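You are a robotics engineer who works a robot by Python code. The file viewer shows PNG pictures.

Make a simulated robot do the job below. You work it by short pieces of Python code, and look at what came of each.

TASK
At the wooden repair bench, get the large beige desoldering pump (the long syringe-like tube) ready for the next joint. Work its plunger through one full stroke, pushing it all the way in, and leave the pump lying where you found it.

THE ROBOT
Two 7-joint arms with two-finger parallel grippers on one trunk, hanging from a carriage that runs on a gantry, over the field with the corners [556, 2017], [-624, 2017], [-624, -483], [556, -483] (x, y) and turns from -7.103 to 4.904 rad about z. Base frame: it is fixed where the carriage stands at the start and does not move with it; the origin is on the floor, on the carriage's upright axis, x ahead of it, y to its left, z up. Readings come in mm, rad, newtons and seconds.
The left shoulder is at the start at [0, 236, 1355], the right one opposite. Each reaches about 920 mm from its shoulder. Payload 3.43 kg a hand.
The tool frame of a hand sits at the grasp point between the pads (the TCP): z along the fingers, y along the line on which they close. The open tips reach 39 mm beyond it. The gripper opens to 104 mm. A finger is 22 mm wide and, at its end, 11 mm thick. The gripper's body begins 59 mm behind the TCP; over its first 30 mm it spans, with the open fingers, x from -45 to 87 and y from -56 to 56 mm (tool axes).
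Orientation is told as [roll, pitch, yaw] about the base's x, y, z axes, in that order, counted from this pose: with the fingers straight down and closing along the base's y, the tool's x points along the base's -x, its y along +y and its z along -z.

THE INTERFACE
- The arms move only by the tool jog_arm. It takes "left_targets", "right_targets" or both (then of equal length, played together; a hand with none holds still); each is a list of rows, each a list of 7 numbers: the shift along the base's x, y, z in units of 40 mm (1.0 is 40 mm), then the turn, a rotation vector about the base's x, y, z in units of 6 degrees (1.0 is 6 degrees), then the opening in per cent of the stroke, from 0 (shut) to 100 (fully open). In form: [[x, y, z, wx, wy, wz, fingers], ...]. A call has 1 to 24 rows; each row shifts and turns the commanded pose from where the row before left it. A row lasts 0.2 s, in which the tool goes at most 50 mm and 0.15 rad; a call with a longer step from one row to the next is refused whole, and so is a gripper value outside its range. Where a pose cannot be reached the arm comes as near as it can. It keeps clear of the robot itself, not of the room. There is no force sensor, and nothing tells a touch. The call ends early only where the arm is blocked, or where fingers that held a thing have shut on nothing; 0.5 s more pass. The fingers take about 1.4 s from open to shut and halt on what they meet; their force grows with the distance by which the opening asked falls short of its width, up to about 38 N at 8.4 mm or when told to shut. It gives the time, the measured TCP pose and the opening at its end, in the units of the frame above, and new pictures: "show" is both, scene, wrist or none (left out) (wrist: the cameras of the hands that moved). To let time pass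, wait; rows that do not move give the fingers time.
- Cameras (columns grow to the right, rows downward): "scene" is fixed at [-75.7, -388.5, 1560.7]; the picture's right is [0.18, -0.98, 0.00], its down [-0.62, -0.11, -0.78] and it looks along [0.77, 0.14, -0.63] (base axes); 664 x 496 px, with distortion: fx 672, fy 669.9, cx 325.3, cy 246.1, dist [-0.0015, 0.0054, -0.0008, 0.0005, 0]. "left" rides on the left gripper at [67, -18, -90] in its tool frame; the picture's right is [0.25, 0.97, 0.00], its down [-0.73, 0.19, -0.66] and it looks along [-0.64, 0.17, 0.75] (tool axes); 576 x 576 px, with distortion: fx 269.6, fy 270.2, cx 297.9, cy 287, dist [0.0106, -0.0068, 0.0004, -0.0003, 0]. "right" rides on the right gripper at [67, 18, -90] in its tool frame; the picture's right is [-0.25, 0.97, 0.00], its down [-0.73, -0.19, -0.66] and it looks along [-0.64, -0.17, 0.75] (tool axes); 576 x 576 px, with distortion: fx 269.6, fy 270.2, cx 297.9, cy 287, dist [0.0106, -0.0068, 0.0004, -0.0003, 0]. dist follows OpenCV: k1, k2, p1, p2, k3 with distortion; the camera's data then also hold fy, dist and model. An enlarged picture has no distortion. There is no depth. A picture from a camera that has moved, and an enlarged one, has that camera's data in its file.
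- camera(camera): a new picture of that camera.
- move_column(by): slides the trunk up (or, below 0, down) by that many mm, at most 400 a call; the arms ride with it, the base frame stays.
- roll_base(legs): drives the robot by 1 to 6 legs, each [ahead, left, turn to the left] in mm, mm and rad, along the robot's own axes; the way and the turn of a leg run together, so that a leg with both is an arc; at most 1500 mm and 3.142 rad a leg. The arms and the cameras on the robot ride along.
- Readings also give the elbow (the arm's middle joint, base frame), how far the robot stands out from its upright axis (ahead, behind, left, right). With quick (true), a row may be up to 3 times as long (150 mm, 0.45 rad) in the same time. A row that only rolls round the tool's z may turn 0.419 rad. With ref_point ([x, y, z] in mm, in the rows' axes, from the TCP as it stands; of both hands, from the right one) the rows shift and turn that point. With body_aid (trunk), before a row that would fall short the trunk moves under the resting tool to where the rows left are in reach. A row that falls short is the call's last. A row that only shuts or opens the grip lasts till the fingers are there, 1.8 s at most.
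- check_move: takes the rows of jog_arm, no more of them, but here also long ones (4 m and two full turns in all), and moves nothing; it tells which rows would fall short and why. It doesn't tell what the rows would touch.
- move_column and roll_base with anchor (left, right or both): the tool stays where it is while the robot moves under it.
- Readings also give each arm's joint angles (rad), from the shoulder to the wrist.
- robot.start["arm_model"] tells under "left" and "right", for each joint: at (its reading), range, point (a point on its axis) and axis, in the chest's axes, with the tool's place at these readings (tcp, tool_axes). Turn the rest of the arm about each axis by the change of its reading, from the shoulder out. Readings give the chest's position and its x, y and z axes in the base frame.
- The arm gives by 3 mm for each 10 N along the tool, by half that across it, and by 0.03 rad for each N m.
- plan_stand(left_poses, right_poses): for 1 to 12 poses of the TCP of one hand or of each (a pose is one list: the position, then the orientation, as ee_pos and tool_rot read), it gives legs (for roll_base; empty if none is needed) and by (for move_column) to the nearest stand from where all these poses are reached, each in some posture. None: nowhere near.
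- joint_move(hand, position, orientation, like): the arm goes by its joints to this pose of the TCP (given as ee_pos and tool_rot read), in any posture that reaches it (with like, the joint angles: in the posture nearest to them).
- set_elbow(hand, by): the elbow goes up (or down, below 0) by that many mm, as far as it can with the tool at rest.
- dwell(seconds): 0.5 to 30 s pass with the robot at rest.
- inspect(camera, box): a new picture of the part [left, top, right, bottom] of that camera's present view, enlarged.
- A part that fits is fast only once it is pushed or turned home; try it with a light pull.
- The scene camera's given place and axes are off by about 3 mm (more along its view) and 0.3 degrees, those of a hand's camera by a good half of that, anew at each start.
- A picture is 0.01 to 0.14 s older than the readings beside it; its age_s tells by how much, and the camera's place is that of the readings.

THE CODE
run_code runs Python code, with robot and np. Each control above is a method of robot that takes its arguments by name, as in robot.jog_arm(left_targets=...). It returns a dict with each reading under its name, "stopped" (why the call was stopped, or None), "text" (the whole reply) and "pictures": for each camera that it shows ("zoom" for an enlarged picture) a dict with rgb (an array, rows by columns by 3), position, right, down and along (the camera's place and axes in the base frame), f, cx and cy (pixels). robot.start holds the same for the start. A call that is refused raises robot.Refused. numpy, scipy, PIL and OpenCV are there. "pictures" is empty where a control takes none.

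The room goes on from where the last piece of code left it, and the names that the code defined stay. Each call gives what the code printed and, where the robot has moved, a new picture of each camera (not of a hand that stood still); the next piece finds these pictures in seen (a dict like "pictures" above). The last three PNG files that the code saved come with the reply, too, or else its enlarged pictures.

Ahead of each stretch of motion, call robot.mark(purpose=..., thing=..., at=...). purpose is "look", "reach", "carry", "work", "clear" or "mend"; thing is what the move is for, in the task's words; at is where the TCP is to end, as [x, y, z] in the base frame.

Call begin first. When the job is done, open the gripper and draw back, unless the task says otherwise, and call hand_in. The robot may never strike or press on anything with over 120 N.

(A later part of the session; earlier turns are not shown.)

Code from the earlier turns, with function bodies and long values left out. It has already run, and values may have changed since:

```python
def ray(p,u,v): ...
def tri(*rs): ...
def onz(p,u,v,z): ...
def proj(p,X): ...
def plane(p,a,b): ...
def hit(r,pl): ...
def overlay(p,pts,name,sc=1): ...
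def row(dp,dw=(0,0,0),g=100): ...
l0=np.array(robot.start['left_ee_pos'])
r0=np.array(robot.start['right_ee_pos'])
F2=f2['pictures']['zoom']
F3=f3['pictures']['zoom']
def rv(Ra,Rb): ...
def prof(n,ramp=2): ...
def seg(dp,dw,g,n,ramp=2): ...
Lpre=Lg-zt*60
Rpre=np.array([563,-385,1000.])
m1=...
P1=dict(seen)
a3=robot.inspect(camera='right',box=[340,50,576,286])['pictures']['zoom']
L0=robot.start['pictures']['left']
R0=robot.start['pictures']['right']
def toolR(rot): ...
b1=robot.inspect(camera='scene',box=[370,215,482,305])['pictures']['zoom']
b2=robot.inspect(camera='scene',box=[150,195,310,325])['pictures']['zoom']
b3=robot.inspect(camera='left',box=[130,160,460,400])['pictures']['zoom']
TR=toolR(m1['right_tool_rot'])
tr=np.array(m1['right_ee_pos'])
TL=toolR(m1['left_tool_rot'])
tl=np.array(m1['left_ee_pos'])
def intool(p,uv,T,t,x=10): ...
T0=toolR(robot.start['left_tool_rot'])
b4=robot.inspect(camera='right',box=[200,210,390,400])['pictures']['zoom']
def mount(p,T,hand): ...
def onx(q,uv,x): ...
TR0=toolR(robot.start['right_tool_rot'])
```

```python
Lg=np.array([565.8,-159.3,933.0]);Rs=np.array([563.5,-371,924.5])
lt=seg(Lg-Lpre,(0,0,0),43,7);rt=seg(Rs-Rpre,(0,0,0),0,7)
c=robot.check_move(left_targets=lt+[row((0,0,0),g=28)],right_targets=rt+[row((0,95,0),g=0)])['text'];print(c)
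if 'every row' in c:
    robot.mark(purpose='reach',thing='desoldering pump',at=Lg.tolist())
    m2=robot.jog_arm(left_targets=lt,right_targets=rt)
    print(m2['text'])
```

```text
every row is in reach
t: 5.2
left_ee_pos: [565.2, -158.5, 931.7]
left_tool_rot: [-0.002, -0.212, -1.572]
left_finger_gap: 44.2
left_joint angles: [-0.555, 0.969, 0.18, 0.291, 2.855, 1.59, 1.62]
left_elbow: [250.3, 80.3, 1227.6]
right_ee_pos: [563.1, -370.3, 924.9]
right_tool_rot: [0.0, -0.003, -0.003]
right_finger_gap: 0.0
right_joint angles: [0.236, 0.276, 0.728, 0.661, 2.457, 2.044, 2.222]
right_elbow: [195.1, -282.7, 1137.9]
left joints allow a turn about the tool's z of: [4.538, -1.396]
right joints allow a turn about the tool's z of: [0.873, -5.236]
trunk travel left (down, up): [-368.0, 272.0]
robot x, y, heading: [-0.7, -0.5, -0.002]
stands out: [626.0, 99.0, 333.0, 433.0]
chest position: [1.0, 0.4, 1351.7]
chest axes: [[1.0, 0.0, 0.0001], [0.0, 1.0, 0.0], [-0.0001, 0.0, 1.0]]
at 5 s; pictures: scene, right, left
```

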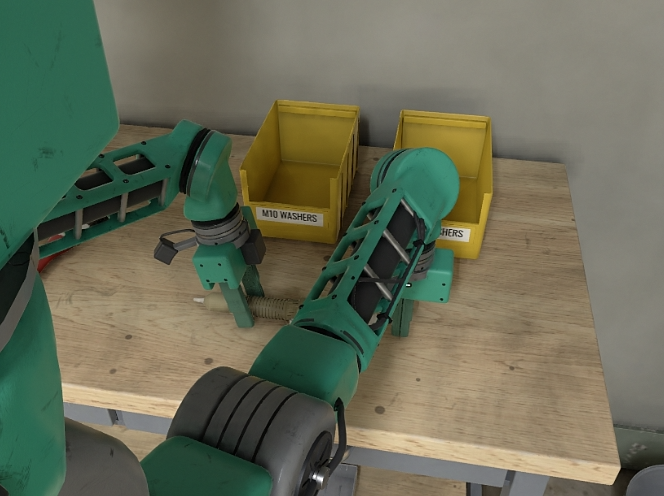

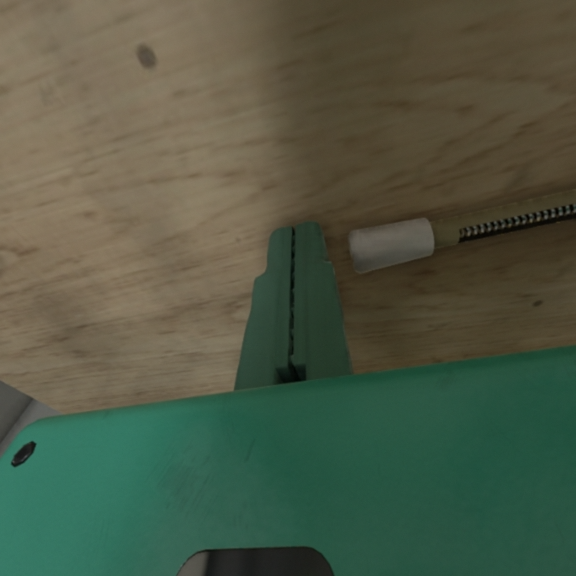

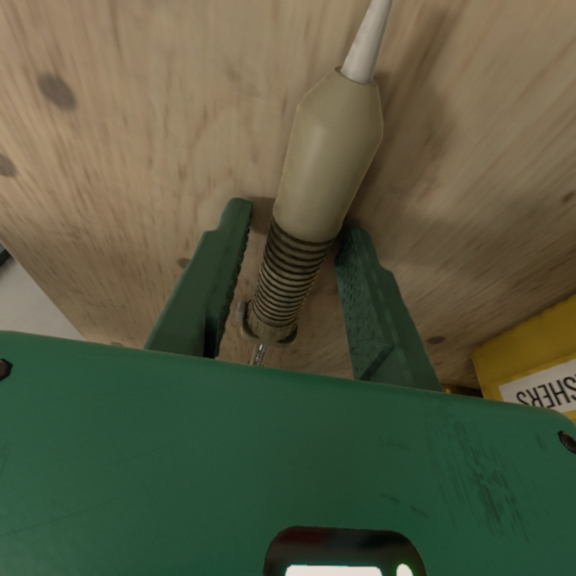

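```python
P2=dict(seen)
TL2=toolR(m2['left_tool_rot']);TR2=toolR(m2['right_tool_rot'])
def fixcam(p,T,t,hand):
    q=dict(p);q['position']=np.array(t)+T@np.array([67,-18 if hand=='L' else 18,-90.]);return q
ql=fixcam(P2['left'],TL2,Lg,'L')
o,d1=ray(ql,273,218);_,d2=ray(ql,336,238)
for z in (913,915,917):
    d=(d1+d2);print('barrel centre',o+d*(z-o[2])/d[2])
print('fingers',[onx(mount(P2['left'],TL2,'L'),uv,11) for uv in [(252,201),(353,225)]])
c1=robot.inspect(camera='right',box=[260,150,460,350])['pictures']['zoom']
qa=fixcam(P1['right'],TR,Rpre,'R');qb=fixcam(P2['right'],TR2,Rs,'R')
print('cap end',*tri(ray(qa,354,179),ray(qb,352,252)))
print('cap start',*tri(ray(qa,407,167),ray(qb,431,236)))
for z in (916,918,920): print(onz(qb,352,252,z),onz(qb,431,236,z))
c2=robot.inspect(camera='scene',box=[185,255,305,345])
```

```text
barrel centre [ 566.1 -153.1  913. ]
barrel centre [ 565.7 -151.5  915. ]
barrel centre [ 565.4 -149.8  917. ]
fingers [array([ 11. , -25. ,  30.7]), array([11. , 25.4, 31.4])]
cap end [ 561.9 -347.6  921.5] [0.8, 0.8]
cap start [ 562.8 -316.3  921.1] [0.5, 0.5]
[ 566.  -346.5  916. ] [ 566.4 -313.7  916. ]
[ 564.6 -346.6  918. ] [ 565.  -314.5  918. ]
[ 563.1 -346.7  920. ] [ 563.5 -315.3  920. ]
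at 5 s; pictures: 047_zoom.png, 048_zoom.png
```

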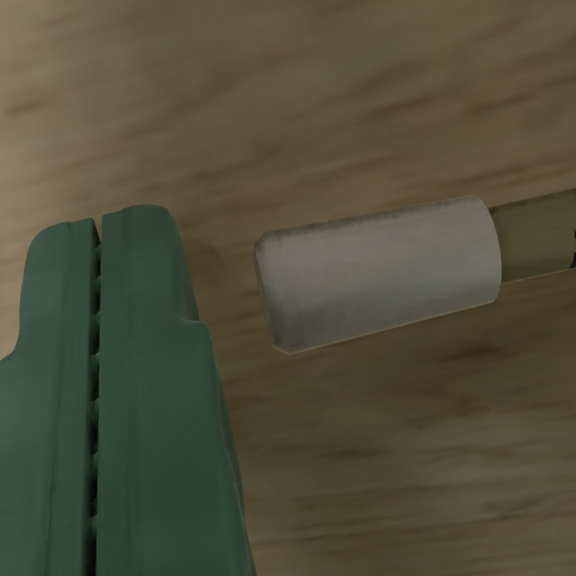

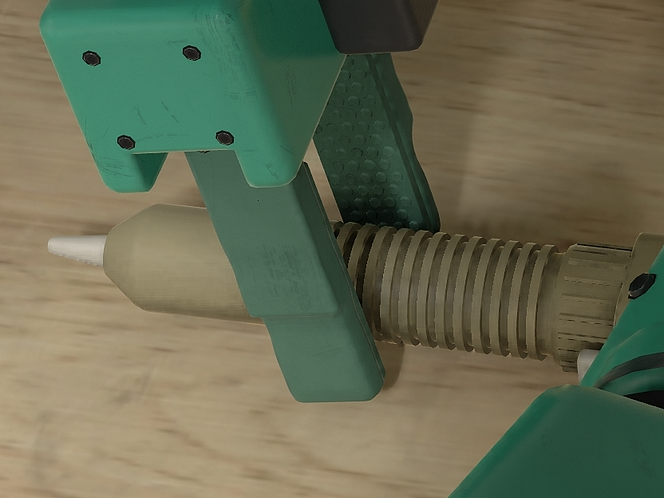

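```python
robot.mark(purpose='reach',thing='desoldering pump',at=Lg.tolist())
m3=robot.jog_arm(left_targets=[row((0,0,0),g=0)])
print(m3['text'])
d1_=robot.inspect(camera='right',box=[260,150,460,350])['pictures']['zoom']
d2_=robot.inspect(camera='scene',box=[185,255,305,345])['pictures']['zoom']
```

```text
t: 6.4
left_ee_pos: [565.2, -158.5, 931.9]
left_tool_rot: [-0.002, -0.212, -1.572]
left_finger_gap: 29.1
left_joint angles: [-0.555, 0.967, 0.182, 0.293, 2.855, 1.59, 1.62]
left_elbow: [250.3, 80.3, 1227.6]
right_ee_pos: [563.0, -370.3, 925.1]
right_tool_rot: [0.0, -0.003, -0.003]
right_finger_gap: 0.0
right_joint angles: [0.236, 0.276, 0.73, 0.661, 2.457, 2.044, 2.222]
right_elbow: [195.1, -282.7, 1137.9]
left joints allow a turn about the tool's z of: [4.538, -1.396]
trunk travel left (down, up): [-368.0, 272.0]
robot x, y, heading: [-0.7, -0.5, -0.002]
stands out: [626.0, 99.0, 333.0, 433.0]
chest position: [0.9, 0.4, 1351.7]
chest axes: [[1.0, 0.0, 0.0], [0.0, 1.0, 0.0], [0.0, 0.0, 1.0]]
at 6 s; pictures: scene, left, 050_zoom.png, 051_zoom.png
```

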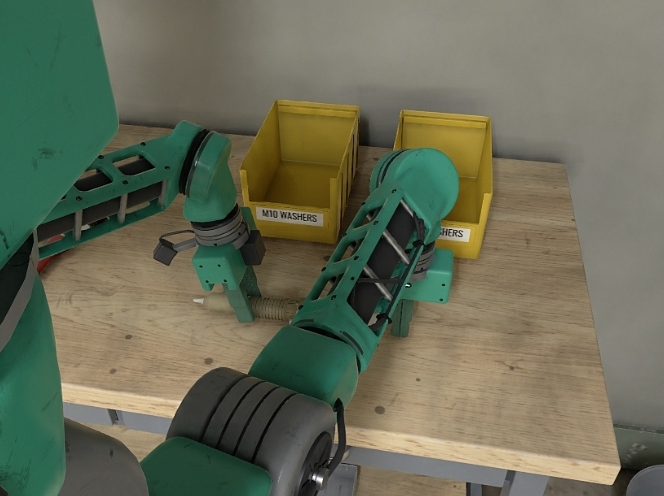

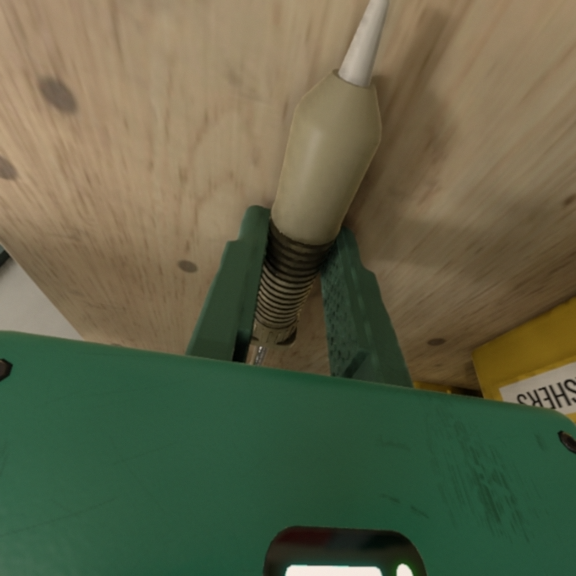

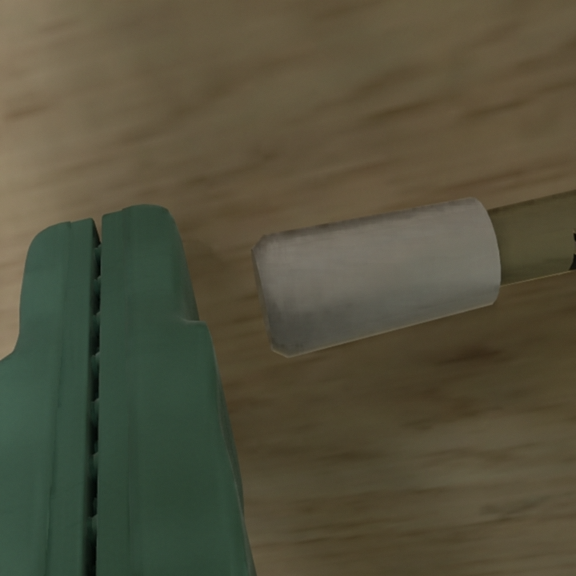

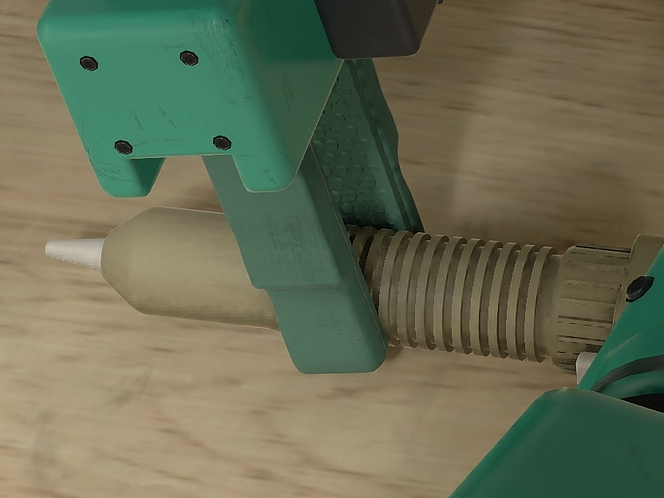

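```python
Rc=Rs.copy()
dp=np.array([0.5,66,-0.8])
robot.mark(purpose='work',thing='plunger of the desoldering pump',at=[564,-283,923.5])
m4=robot.jog_arm(right_targets=seg(dp,(0,0,0),0,11));Rc=Rc+dp
print(m4['text'],Rc)
e1=robot.inspect(camera='right',box=[290,100,576,386])['pictures']['zoom']
e2=robot.inspect(camera='scene',box=[185,255,305,345])['pictures']['zoom']
e3=robot.inspect(camera='left',box=[110,0,510,400])['pictures']['zoom']
```

```text
t: 9.0
left_ee_pos: [566.1, -155.5, 932.1]
left_tool_rot: [0.0, -0.209, -1.569]
left_finger_gap: 29.1
left_joint angles: [-0.55, 0.96, 0.188, 0.293, 2.85, 1.595, 1.616]
left_elbow: [251.8, 81.6, 1228.3]
right_ee_pos: [565.3, -308.9, 925.7]
right_tool_rot: [-0.007, -0.006, -0.002]
right_finger_gap: 0.0
right_joint angles: [0.126, 0.22, 0.744, 0.723, 2.435, 2.07, 2.318]
right_elbow: [186.5, -263.2, 1133.6]
right joints allow a turn about the tool's z of: [0.698, -5.411]
trunk travel left (down, up): [-368.0, 272.0]
robot x, y, heading: [-0.7, -0.5, -0.002]
stands out: [627.0, 99.0, 333.0, 371.0]
chest position: [0.9, 0.3, 1351.7]
chest axes: [[1.0, 0.0, 0.0], [0.0, 1.0, -0.0001], [0.0, 0.0001, 1.0]] [ 564.  -305.   923.7]
at 9 s; pictures: scene, right, left, 054_zoom.png, 055_zoom.png, 056_zoom.png
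```

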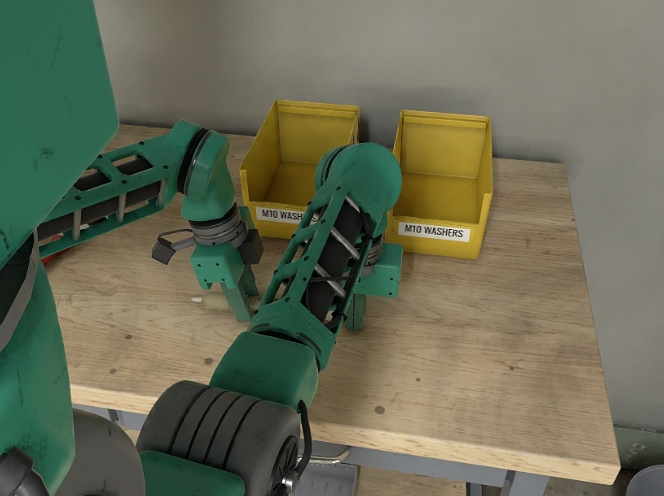

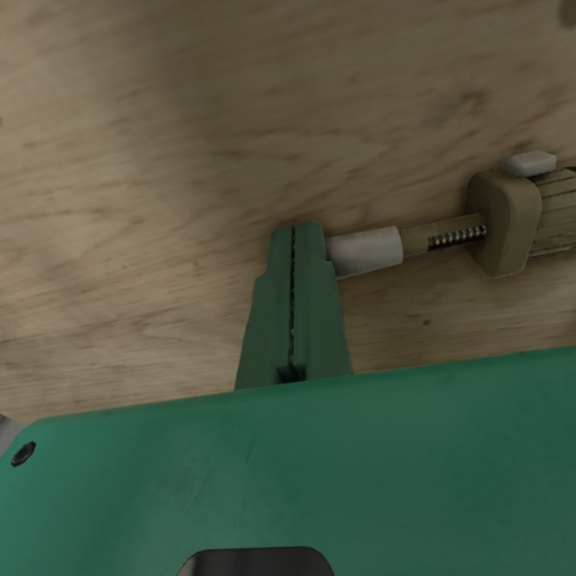

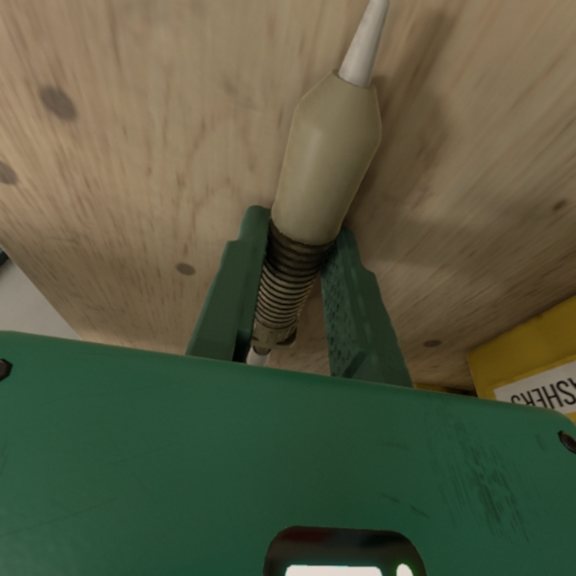

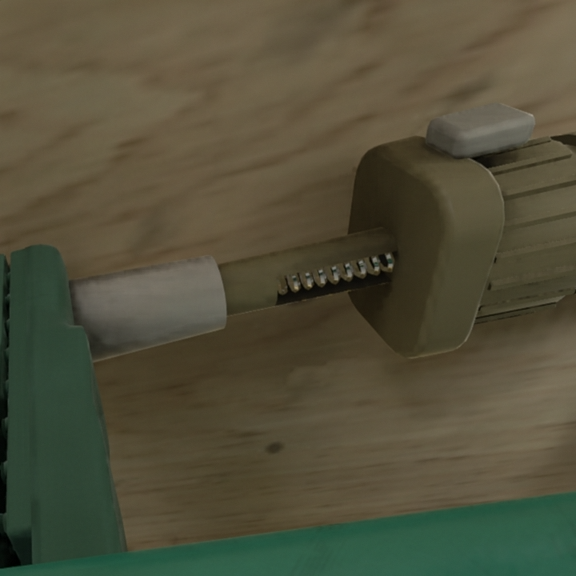

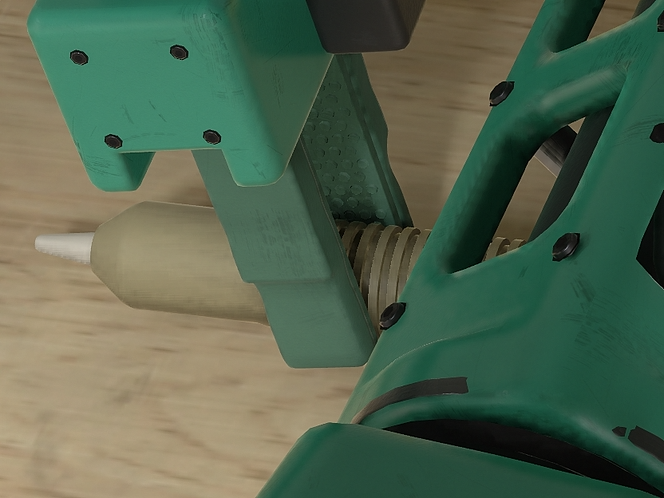

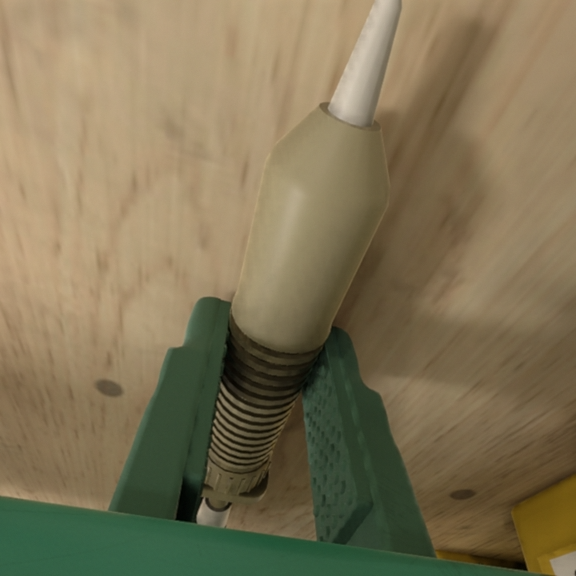

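```python
def rodlen(p,a,b,z=919):
    A=onz(p,*a,z);B=onz(p,*b,z);return A,B,round(float(np.linalg.norm(A-B)),1)
print('start',rodlen(a3,(160,288),(515,197)))
print('now',rodlen(e1,(222,290),(388,255)))
```

```text
start (array([ 564.8, -315.7,  919. ]), array([ 565. , -236.5,  919. ]), 79.1)
now (array([ 566.4, -265.7,  919. ]), array([ 566.4, -234.9,  919. ]), 30.9)
at 9 s; pictures: none, as the robot has not moved
```

```python
dp=np.array([0,18,-0.3])
m5=robot.jog_arm(right_targets=seg(dp,(0,0,0),0,5,1));Rc=Rc+dp
print(m5['text'],Rc)
e1=robot.inspect(camera='right',box=[290,100,576,386])['pictures']['zoom']
```

```text
t: 10.3
left_ee_pos: [565.6, -155.7, 931.5]
left_tool_rot: [0.002, -0.208, -1.572]
left_finger_gap: 29.1
left_joint angles: [-0.55, 0.958, 0.19, 0.293, 2.85, 1.595, 1.611]
left_elbow: [250.5, 81.0, 1222.7]
right_ee_pos: [564.0, -291.6, 924.7]
right_tool_rot: [-0.009, -0.006, -0.002]
right_finger_gap: 0.0
right_joint angles: [0.096, 0.208, 0.745, 0.737, 2.429, 2.075, 2.346]
right_elbow: [183.9, -253.7, 1130.8]
right joints allow a turn about the tool's z of: [0.698, -5.411]
trunk travel left (down, up): [-368.0, 272.0]
robot x, y, heading: [-0.7, -0.5, -0.002]
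stands out: [626.0, 99.0, 333.0, 354.0]
chest position: [1.1, 0.3, 1351.7]
chest axes: [[1.0, 0.0, 0.0002], [0.0, 1.0, -0.0001], [-0.0002, 0.0001, 1.0]] [ 564.  -287.   923.4]
at 10 s; pictures: scene, right, 059_zoom.png
```

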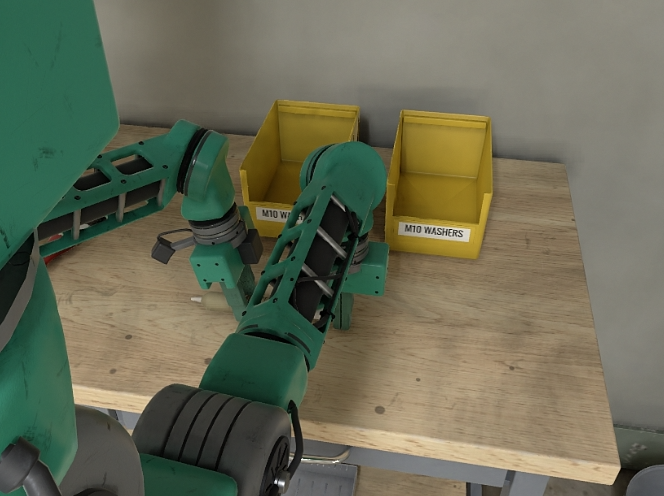

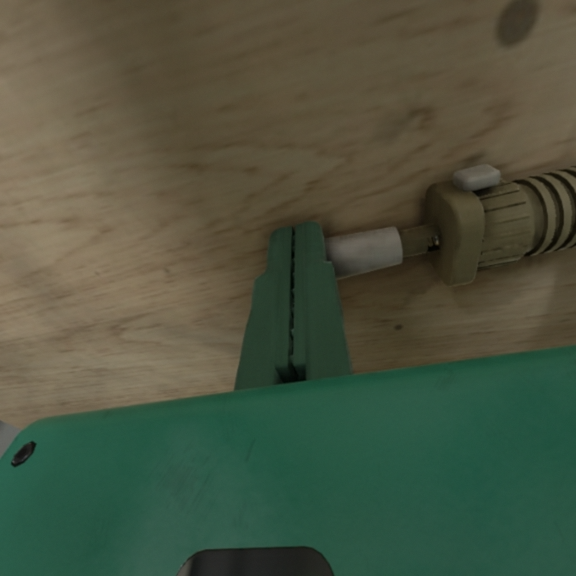

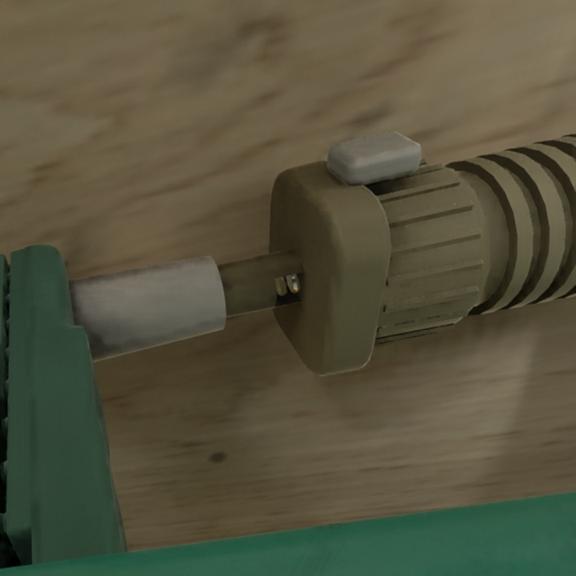

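```python
print('before',rodlen(e1,(222,290),(296,274)))
dp=np.array([0,15,-0.2])
m6=robot.jog_arm(right_targets=seg(dp,(0,0,0),0,5,1));Rc=Rc+dp
print(m6['text'],Rc)
e1=robot.inspect(camera='right',box=[290,100,576,386])['pictures']['zoom']
e3=robot.inspect(camera='left',box=[110,0,510,400])['pictures']['zoom']
```

```text
before (array([ 566.8, -250. ,  919. ]), array([ 566.7, -235.8,  919. ]), 14.2)
t: 11.5
left_ee_pos: [566.2, -154.7, 931.6]
left_tool_rot: [0.002, -0.207, -1.571]
left_finger_gap: 29.1
left_joint angles: [-0.548, 0.958, 0.192, 0.293, 2.85, 1.597, 1.613]
left_elbow: [250.5, 81.0, 1222.7]
right_ee_pos: [563.8, -279.1, 924.1]
right_tool_rot: [-0.009, -0.005, -0.005]
right_finger_gap: 0.0
right_joint angles: [0.072, 0.206, 0.744, 0.744, 2.426, 2.079, 2.368]
right_elbow: [187.2, -250.3, 1132.9]
right joints allow a turn about the tool's z of: [0.698, -5.411]
trunk travel left (down, up): [-368.0, 272.0]
robot x, y, heading: [-0.7, -0.5, -0.002]
stands out: [626.0, 99.0, 333.0, 340.0]
chest position: [1.0, 0.2, 1351.7]
chest axes: [[1.0, 0.0, 0.0001], [0.0, 1.0, -0.0002], [-0.0001, 0.0002, 1.0]] [ 564.  -272.   923.2]
at 12 s; pictures: scene, right, 062_zoom.png, 063_zoom.png
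```

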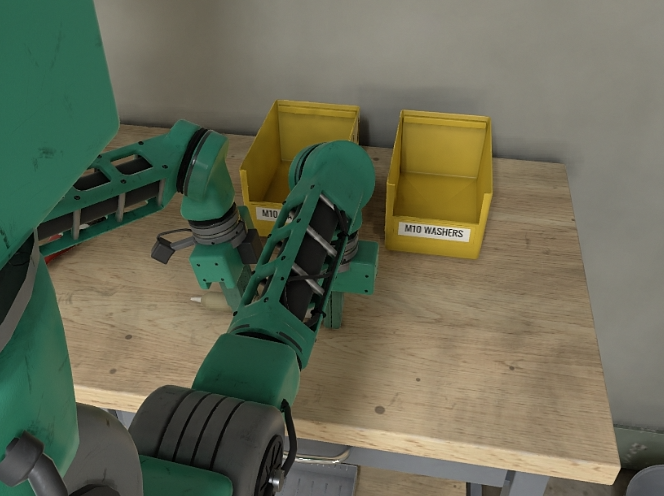

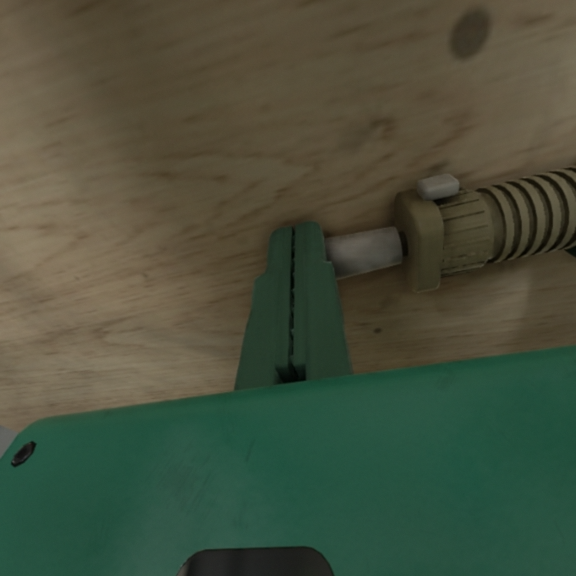

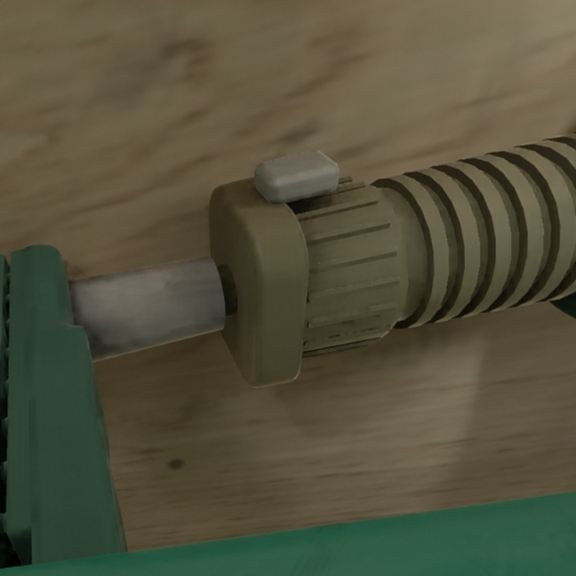

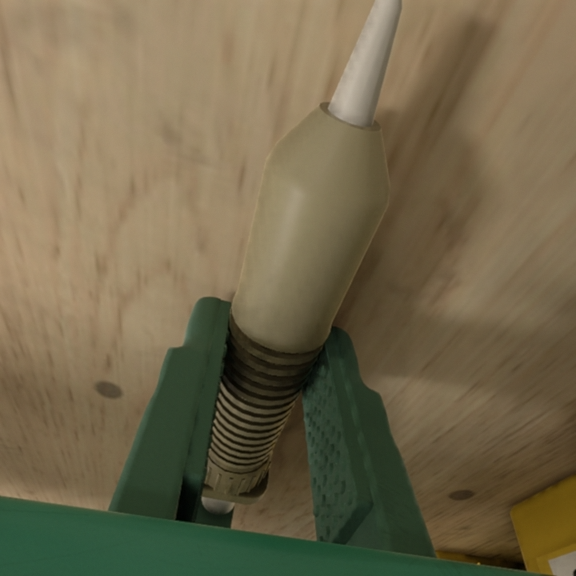

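```python
g0=robot.inspect(camera='right',box=[360,195,456,291])['pictures']['zoom']
dp=np.array([0,3.2,0])
m7=robot.jog_arm(right_targets=seg(dp,(0,0,0),0,2,0));Rc=Rc+dp
print(m7['text'],Rc)
g1=robot.inspect(camera='right',box=[360,195,456,291])['pictures']['zoom']
e3=robot.inspect(camera='left',box=[110,0,510,400])['pictures']['zoom']
```

```text
t: 12.1
left_ee_pos: [567.2, -153.7, 931.8]
left_tool_rot: [0.002, -0.207, -1.571]
left_finger_gap: 29.1
left_joint angles: [-0.546, 0.955, 0.195, 0.295, 2.848, 1.599, 1.609]
left_elbow: [252.6, 81.1, 1225.5]
right_ee_pos: [565.0, -278.0, 923.8]
right_tool_rot: [-0.014, -0.007, -0.006]
right_finger_gap: 0.0
right_joint angles: [0.068, 0.208, 0.742, 0.744, 2.424, 2.077, 2.374]
right_elbow: [187.2, -250.3, 1132.9]
right joints allow a turn about the tool's z of: [0.698, -5.411]
trunk travel left (down, up): [-368.0, 272.0]
robot x, y, heading: [-0.7, -0.5, -0.002]
stands out: [627.0, 99.0, 333.0, 338.0]
chest position: [1.1, 0.2, 1351.7]
chest axes: [[1.0, 0.0, 0.0002], [0.0, 1.0, -0.0002], [-0.0002, 0.0002, 1.0]] [ 564.  -268.8  923.2]
at 12 s; pictures: scene, 065_zoom.png, 067_zoom.png, 068_zoom.png
```

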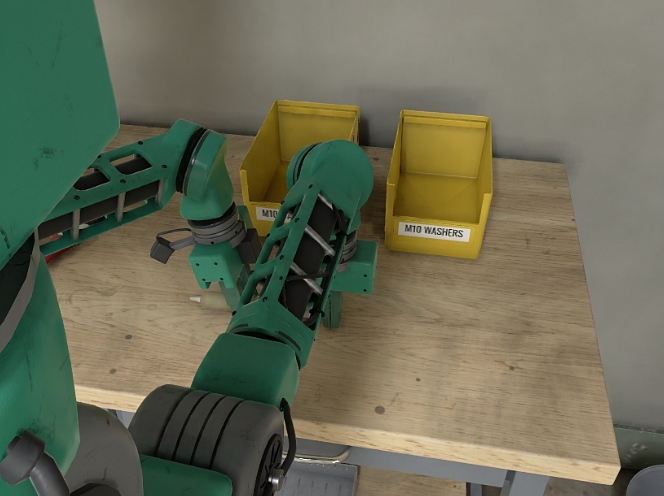

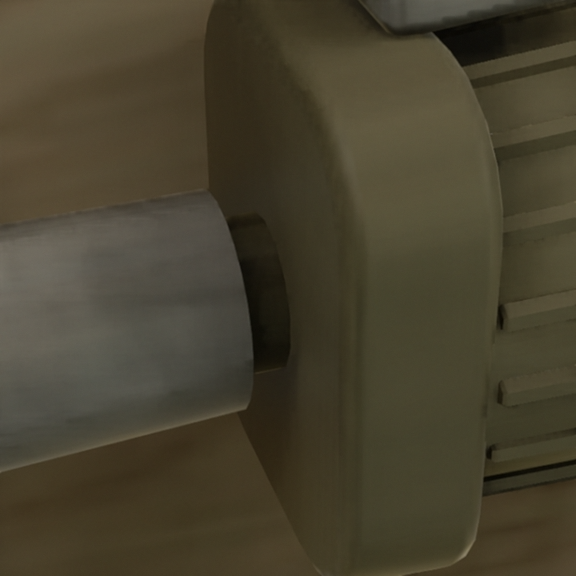

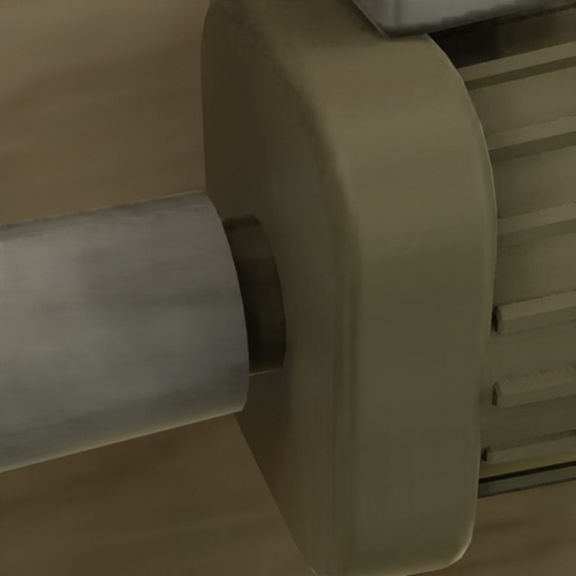

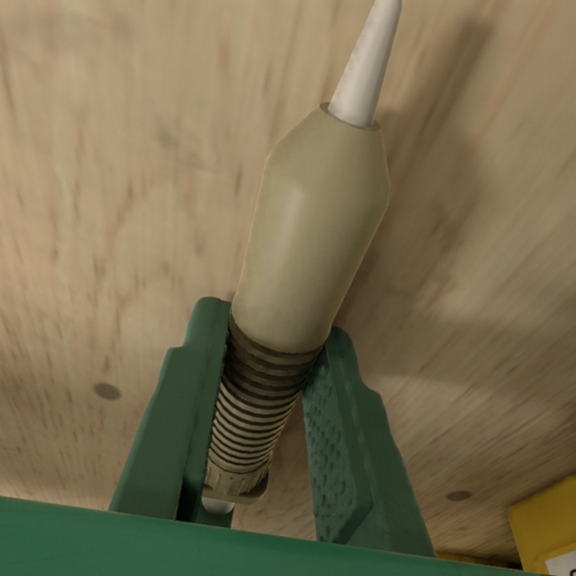

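```python
dp=np.array([0,-32,0.4])
robot.mark(purpose='clear',thing='plunger of the desoldering pump',at=(Rc+dp).tolist())
m8=robot.jog_arm(right_targets=seg(dp,(0,0,0),0,6,1));Rc=Rc+dp
print(m8['text'],Rc)
```

```text
t: 13.8
left_ee_pos: [564.7, -158.8, 930.8]
left_tool_rot: [0.002, -0.208, -1.571]
left_finger_gap: 29.1
left_joint angles: [-0.555, 0.967, 0.18, 0.293, 2.854, 1.59, 1.62]
left_elbow: [251.8, 81.0, 1225.4]
right_ee_pos: [563.7, -300.9, 923.8]
right_tool_rot: [0.001, -0.004, 0.001]
right_finger_gap: 0.0
right_joint angles: [0.113, 0.216, 0.737, 0.737, 2.436, 2.08, 2.323]
right_elbow: [186.1, -257.5, 1132.4]
right joints allow a turn about the tool's z of: [0.698, -5.411]
trunk travel left (down, up): [-368.0, 272.0]
robot x, y, heading: [-0.7, -0.5, -0.002]
stands out: [626.0, 99.0, 334.0, 364.0]
chest position: [0.8, 0.4, 1351.7]
chest axes: [[1.0, 0.0, -0.0001], [0.0, 1.0, 0.0], [0.0001, 0.0, 1.0]] [ 564.  -300.8  923.6]
at 14 s; pictures: scene, right, left
```

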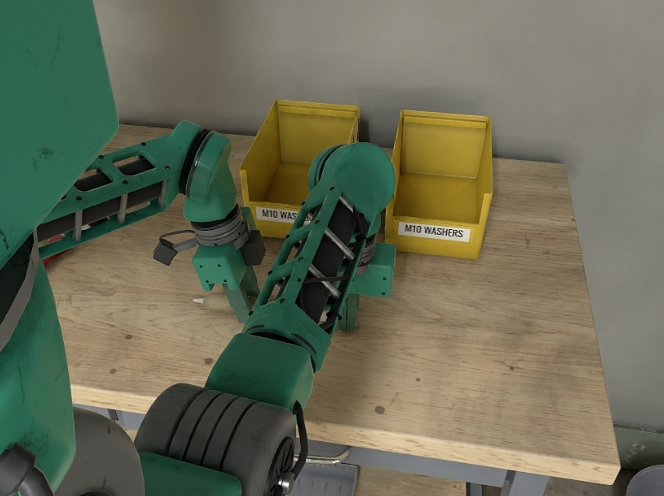

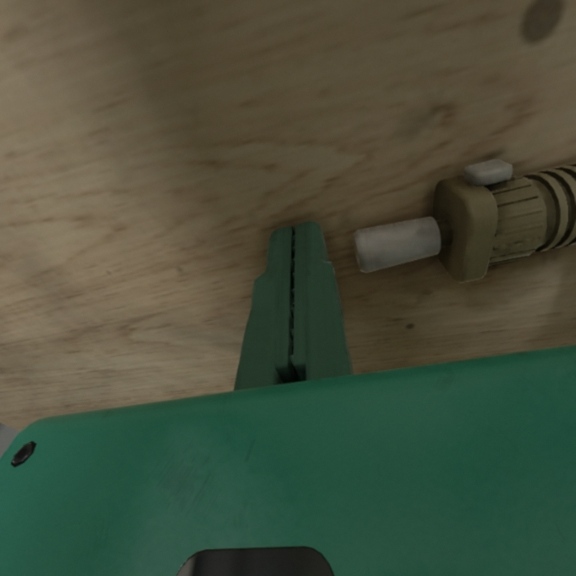

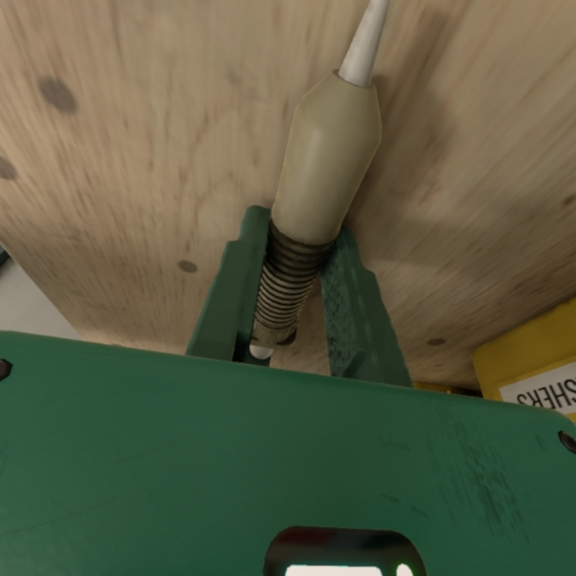

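```python
g2=robot.inspect(camera='right',box=[395,185,491,281])['pictures']['zoom']
Lout=Lg+np.array([-10,45,130]);Rout=np.array([520,-440,1060.])
ltA=[row((0,0,0),g=42)]
def chain(parts):
    return [r for p in parts for r in p]
lt=[];
w=prof(9);gs=[42,55,80,100,100,100,100,100,100]
lt=[row((Lout-Lg)*wi,g=g) for wi,g in zip(w,gs)]
rt=[row((Rout-Rc)*wi,g=g) for wi,g in zip(w,[0,0,50,100,100,100,100,100,100])]
print(robot.check_move(left_targets=ltA+lt,right_targets=[row((0,0,0),g=0)]+rt)['text'])
```

```text
every row is in reach
at 14 s; pictures: scene, 072_zoom.png
```

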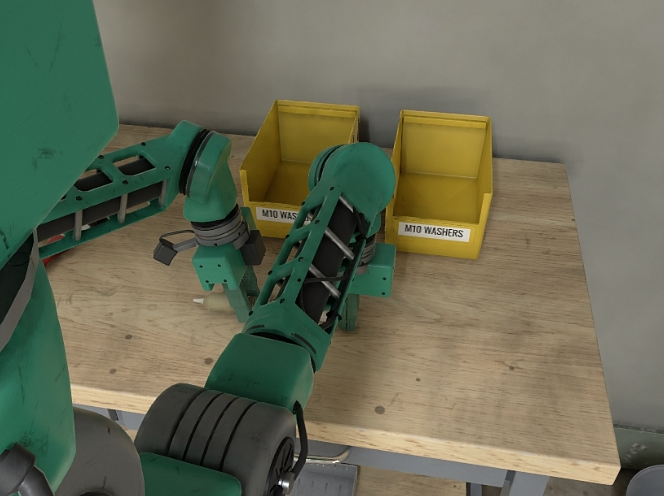

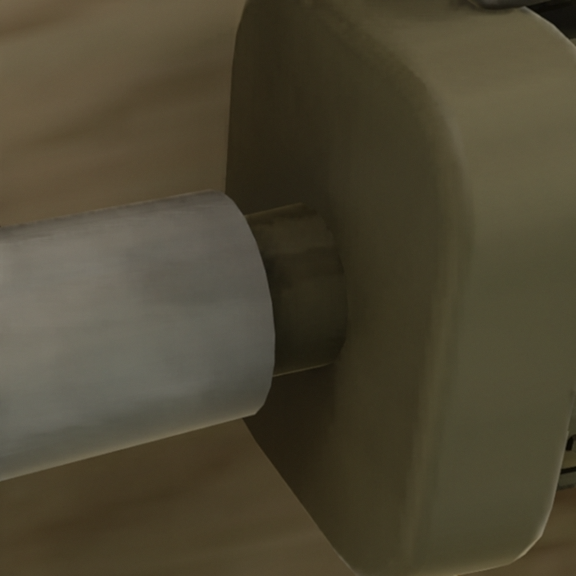

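```python
Lout=Lg+np.array([0,40,125])
lt=[row((Lout-Lg)*wi,g=g) for wi,g in zip(w,[43,43,70,100,100,100,100,100,100])]
robot.mark(purpose='clear',thing='desoldering pump',at=Lout.tolist())
m9=robot.jog_arm(left_targets=[row((0,0,0),g=43)]+lt,right_targets=[row((0,0,0),g=0)]+rt)
print(m9['text'])
h=robot.inspect(camera='scene',box=[180,250,400,370])['pictures']['zoom']
```

```text
t: 17.1
left_ee_pos: [566.8, -119.7, 1058.7]
left_tool_rot: [-0.004, -0.205, -1.569]
left_finger_gap: 104.1
left_joint angles: [-0.503, 0.719, 0.503, 0.586, 2.604, 2.108, 1.388]
left_elbow: [236.1, 104.2, 1216.4]
right_ee_pos: [518.3, -440.0, 1059.6]
right_tool_rot: [0.0, 0.003, -0.001]
right_finger_gap: 103.2
right_joint angles: [0.374, 0.173, 1.026, 0.738, 2.138, 2.522, 1.766]
right_elbow: [177.9, -305.8, 1176.3]
left joints allow a turn about the tool's z of: [4.363, -1.571]
right joints allow a turn about the tool's z of: [1.396, -4.887]
trunk travel left (down, up): [-368.0, 272.0]
robot x, y, heading: [-0.7, -0.5, -0.002]
stands out: [632.0, 100.0, 332.0, 505.0]
chest position: [0.5, 0.3, 1358.0]
chest axes: [[1.0, 0.0, 0.0], [0.0, 1.0, 0.0], [0.0, 0.0, 1.0]]
at 17 s; pictures: scene, right, left, 076_zoom.png
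```

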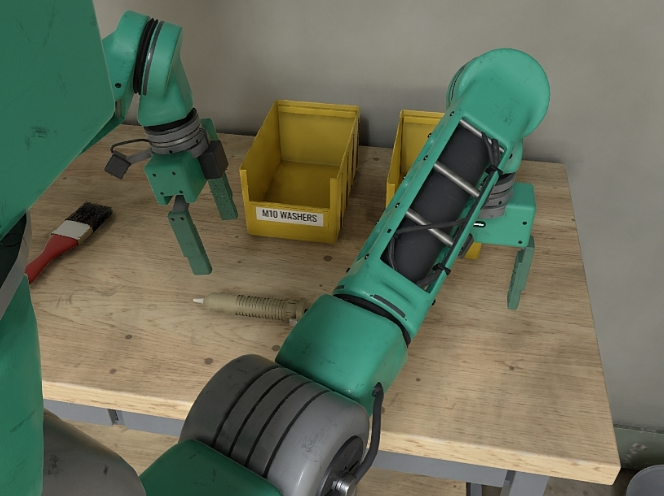

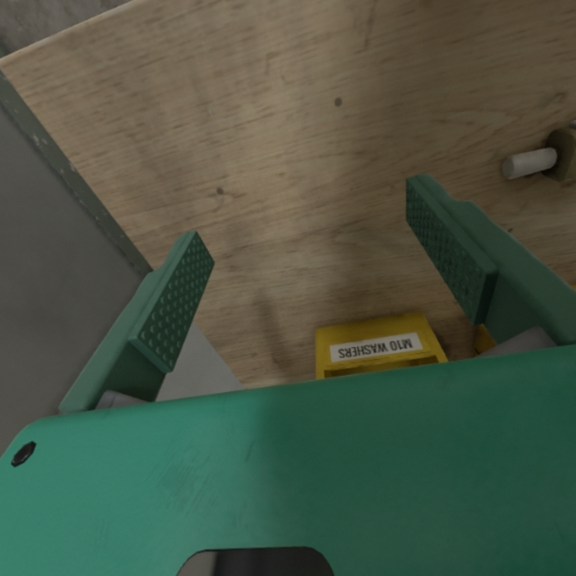

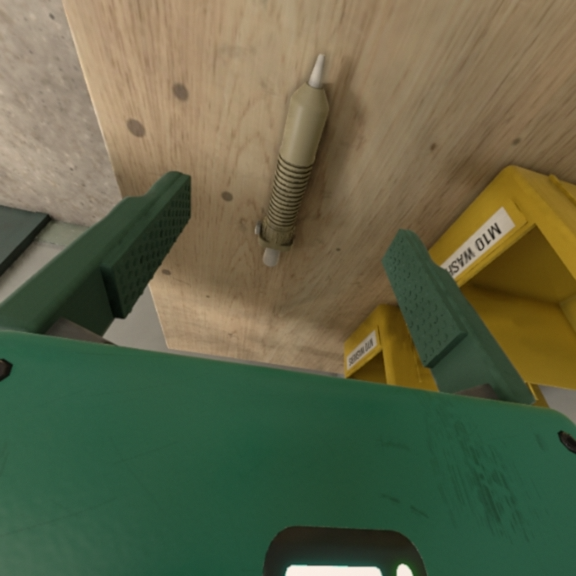

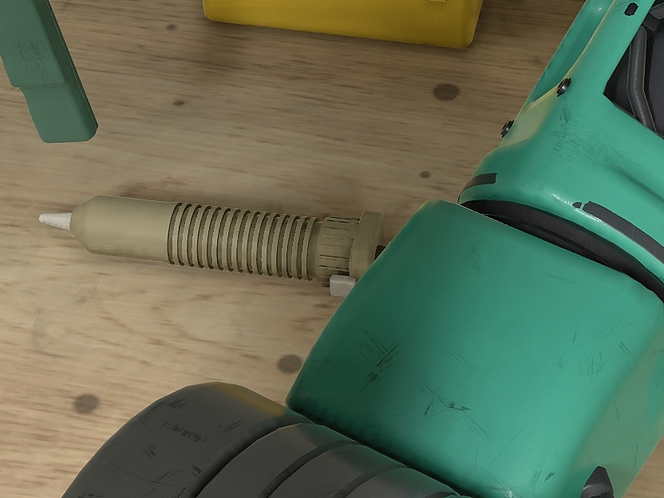

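Request:
hand_in()

```text
Handed in.
```

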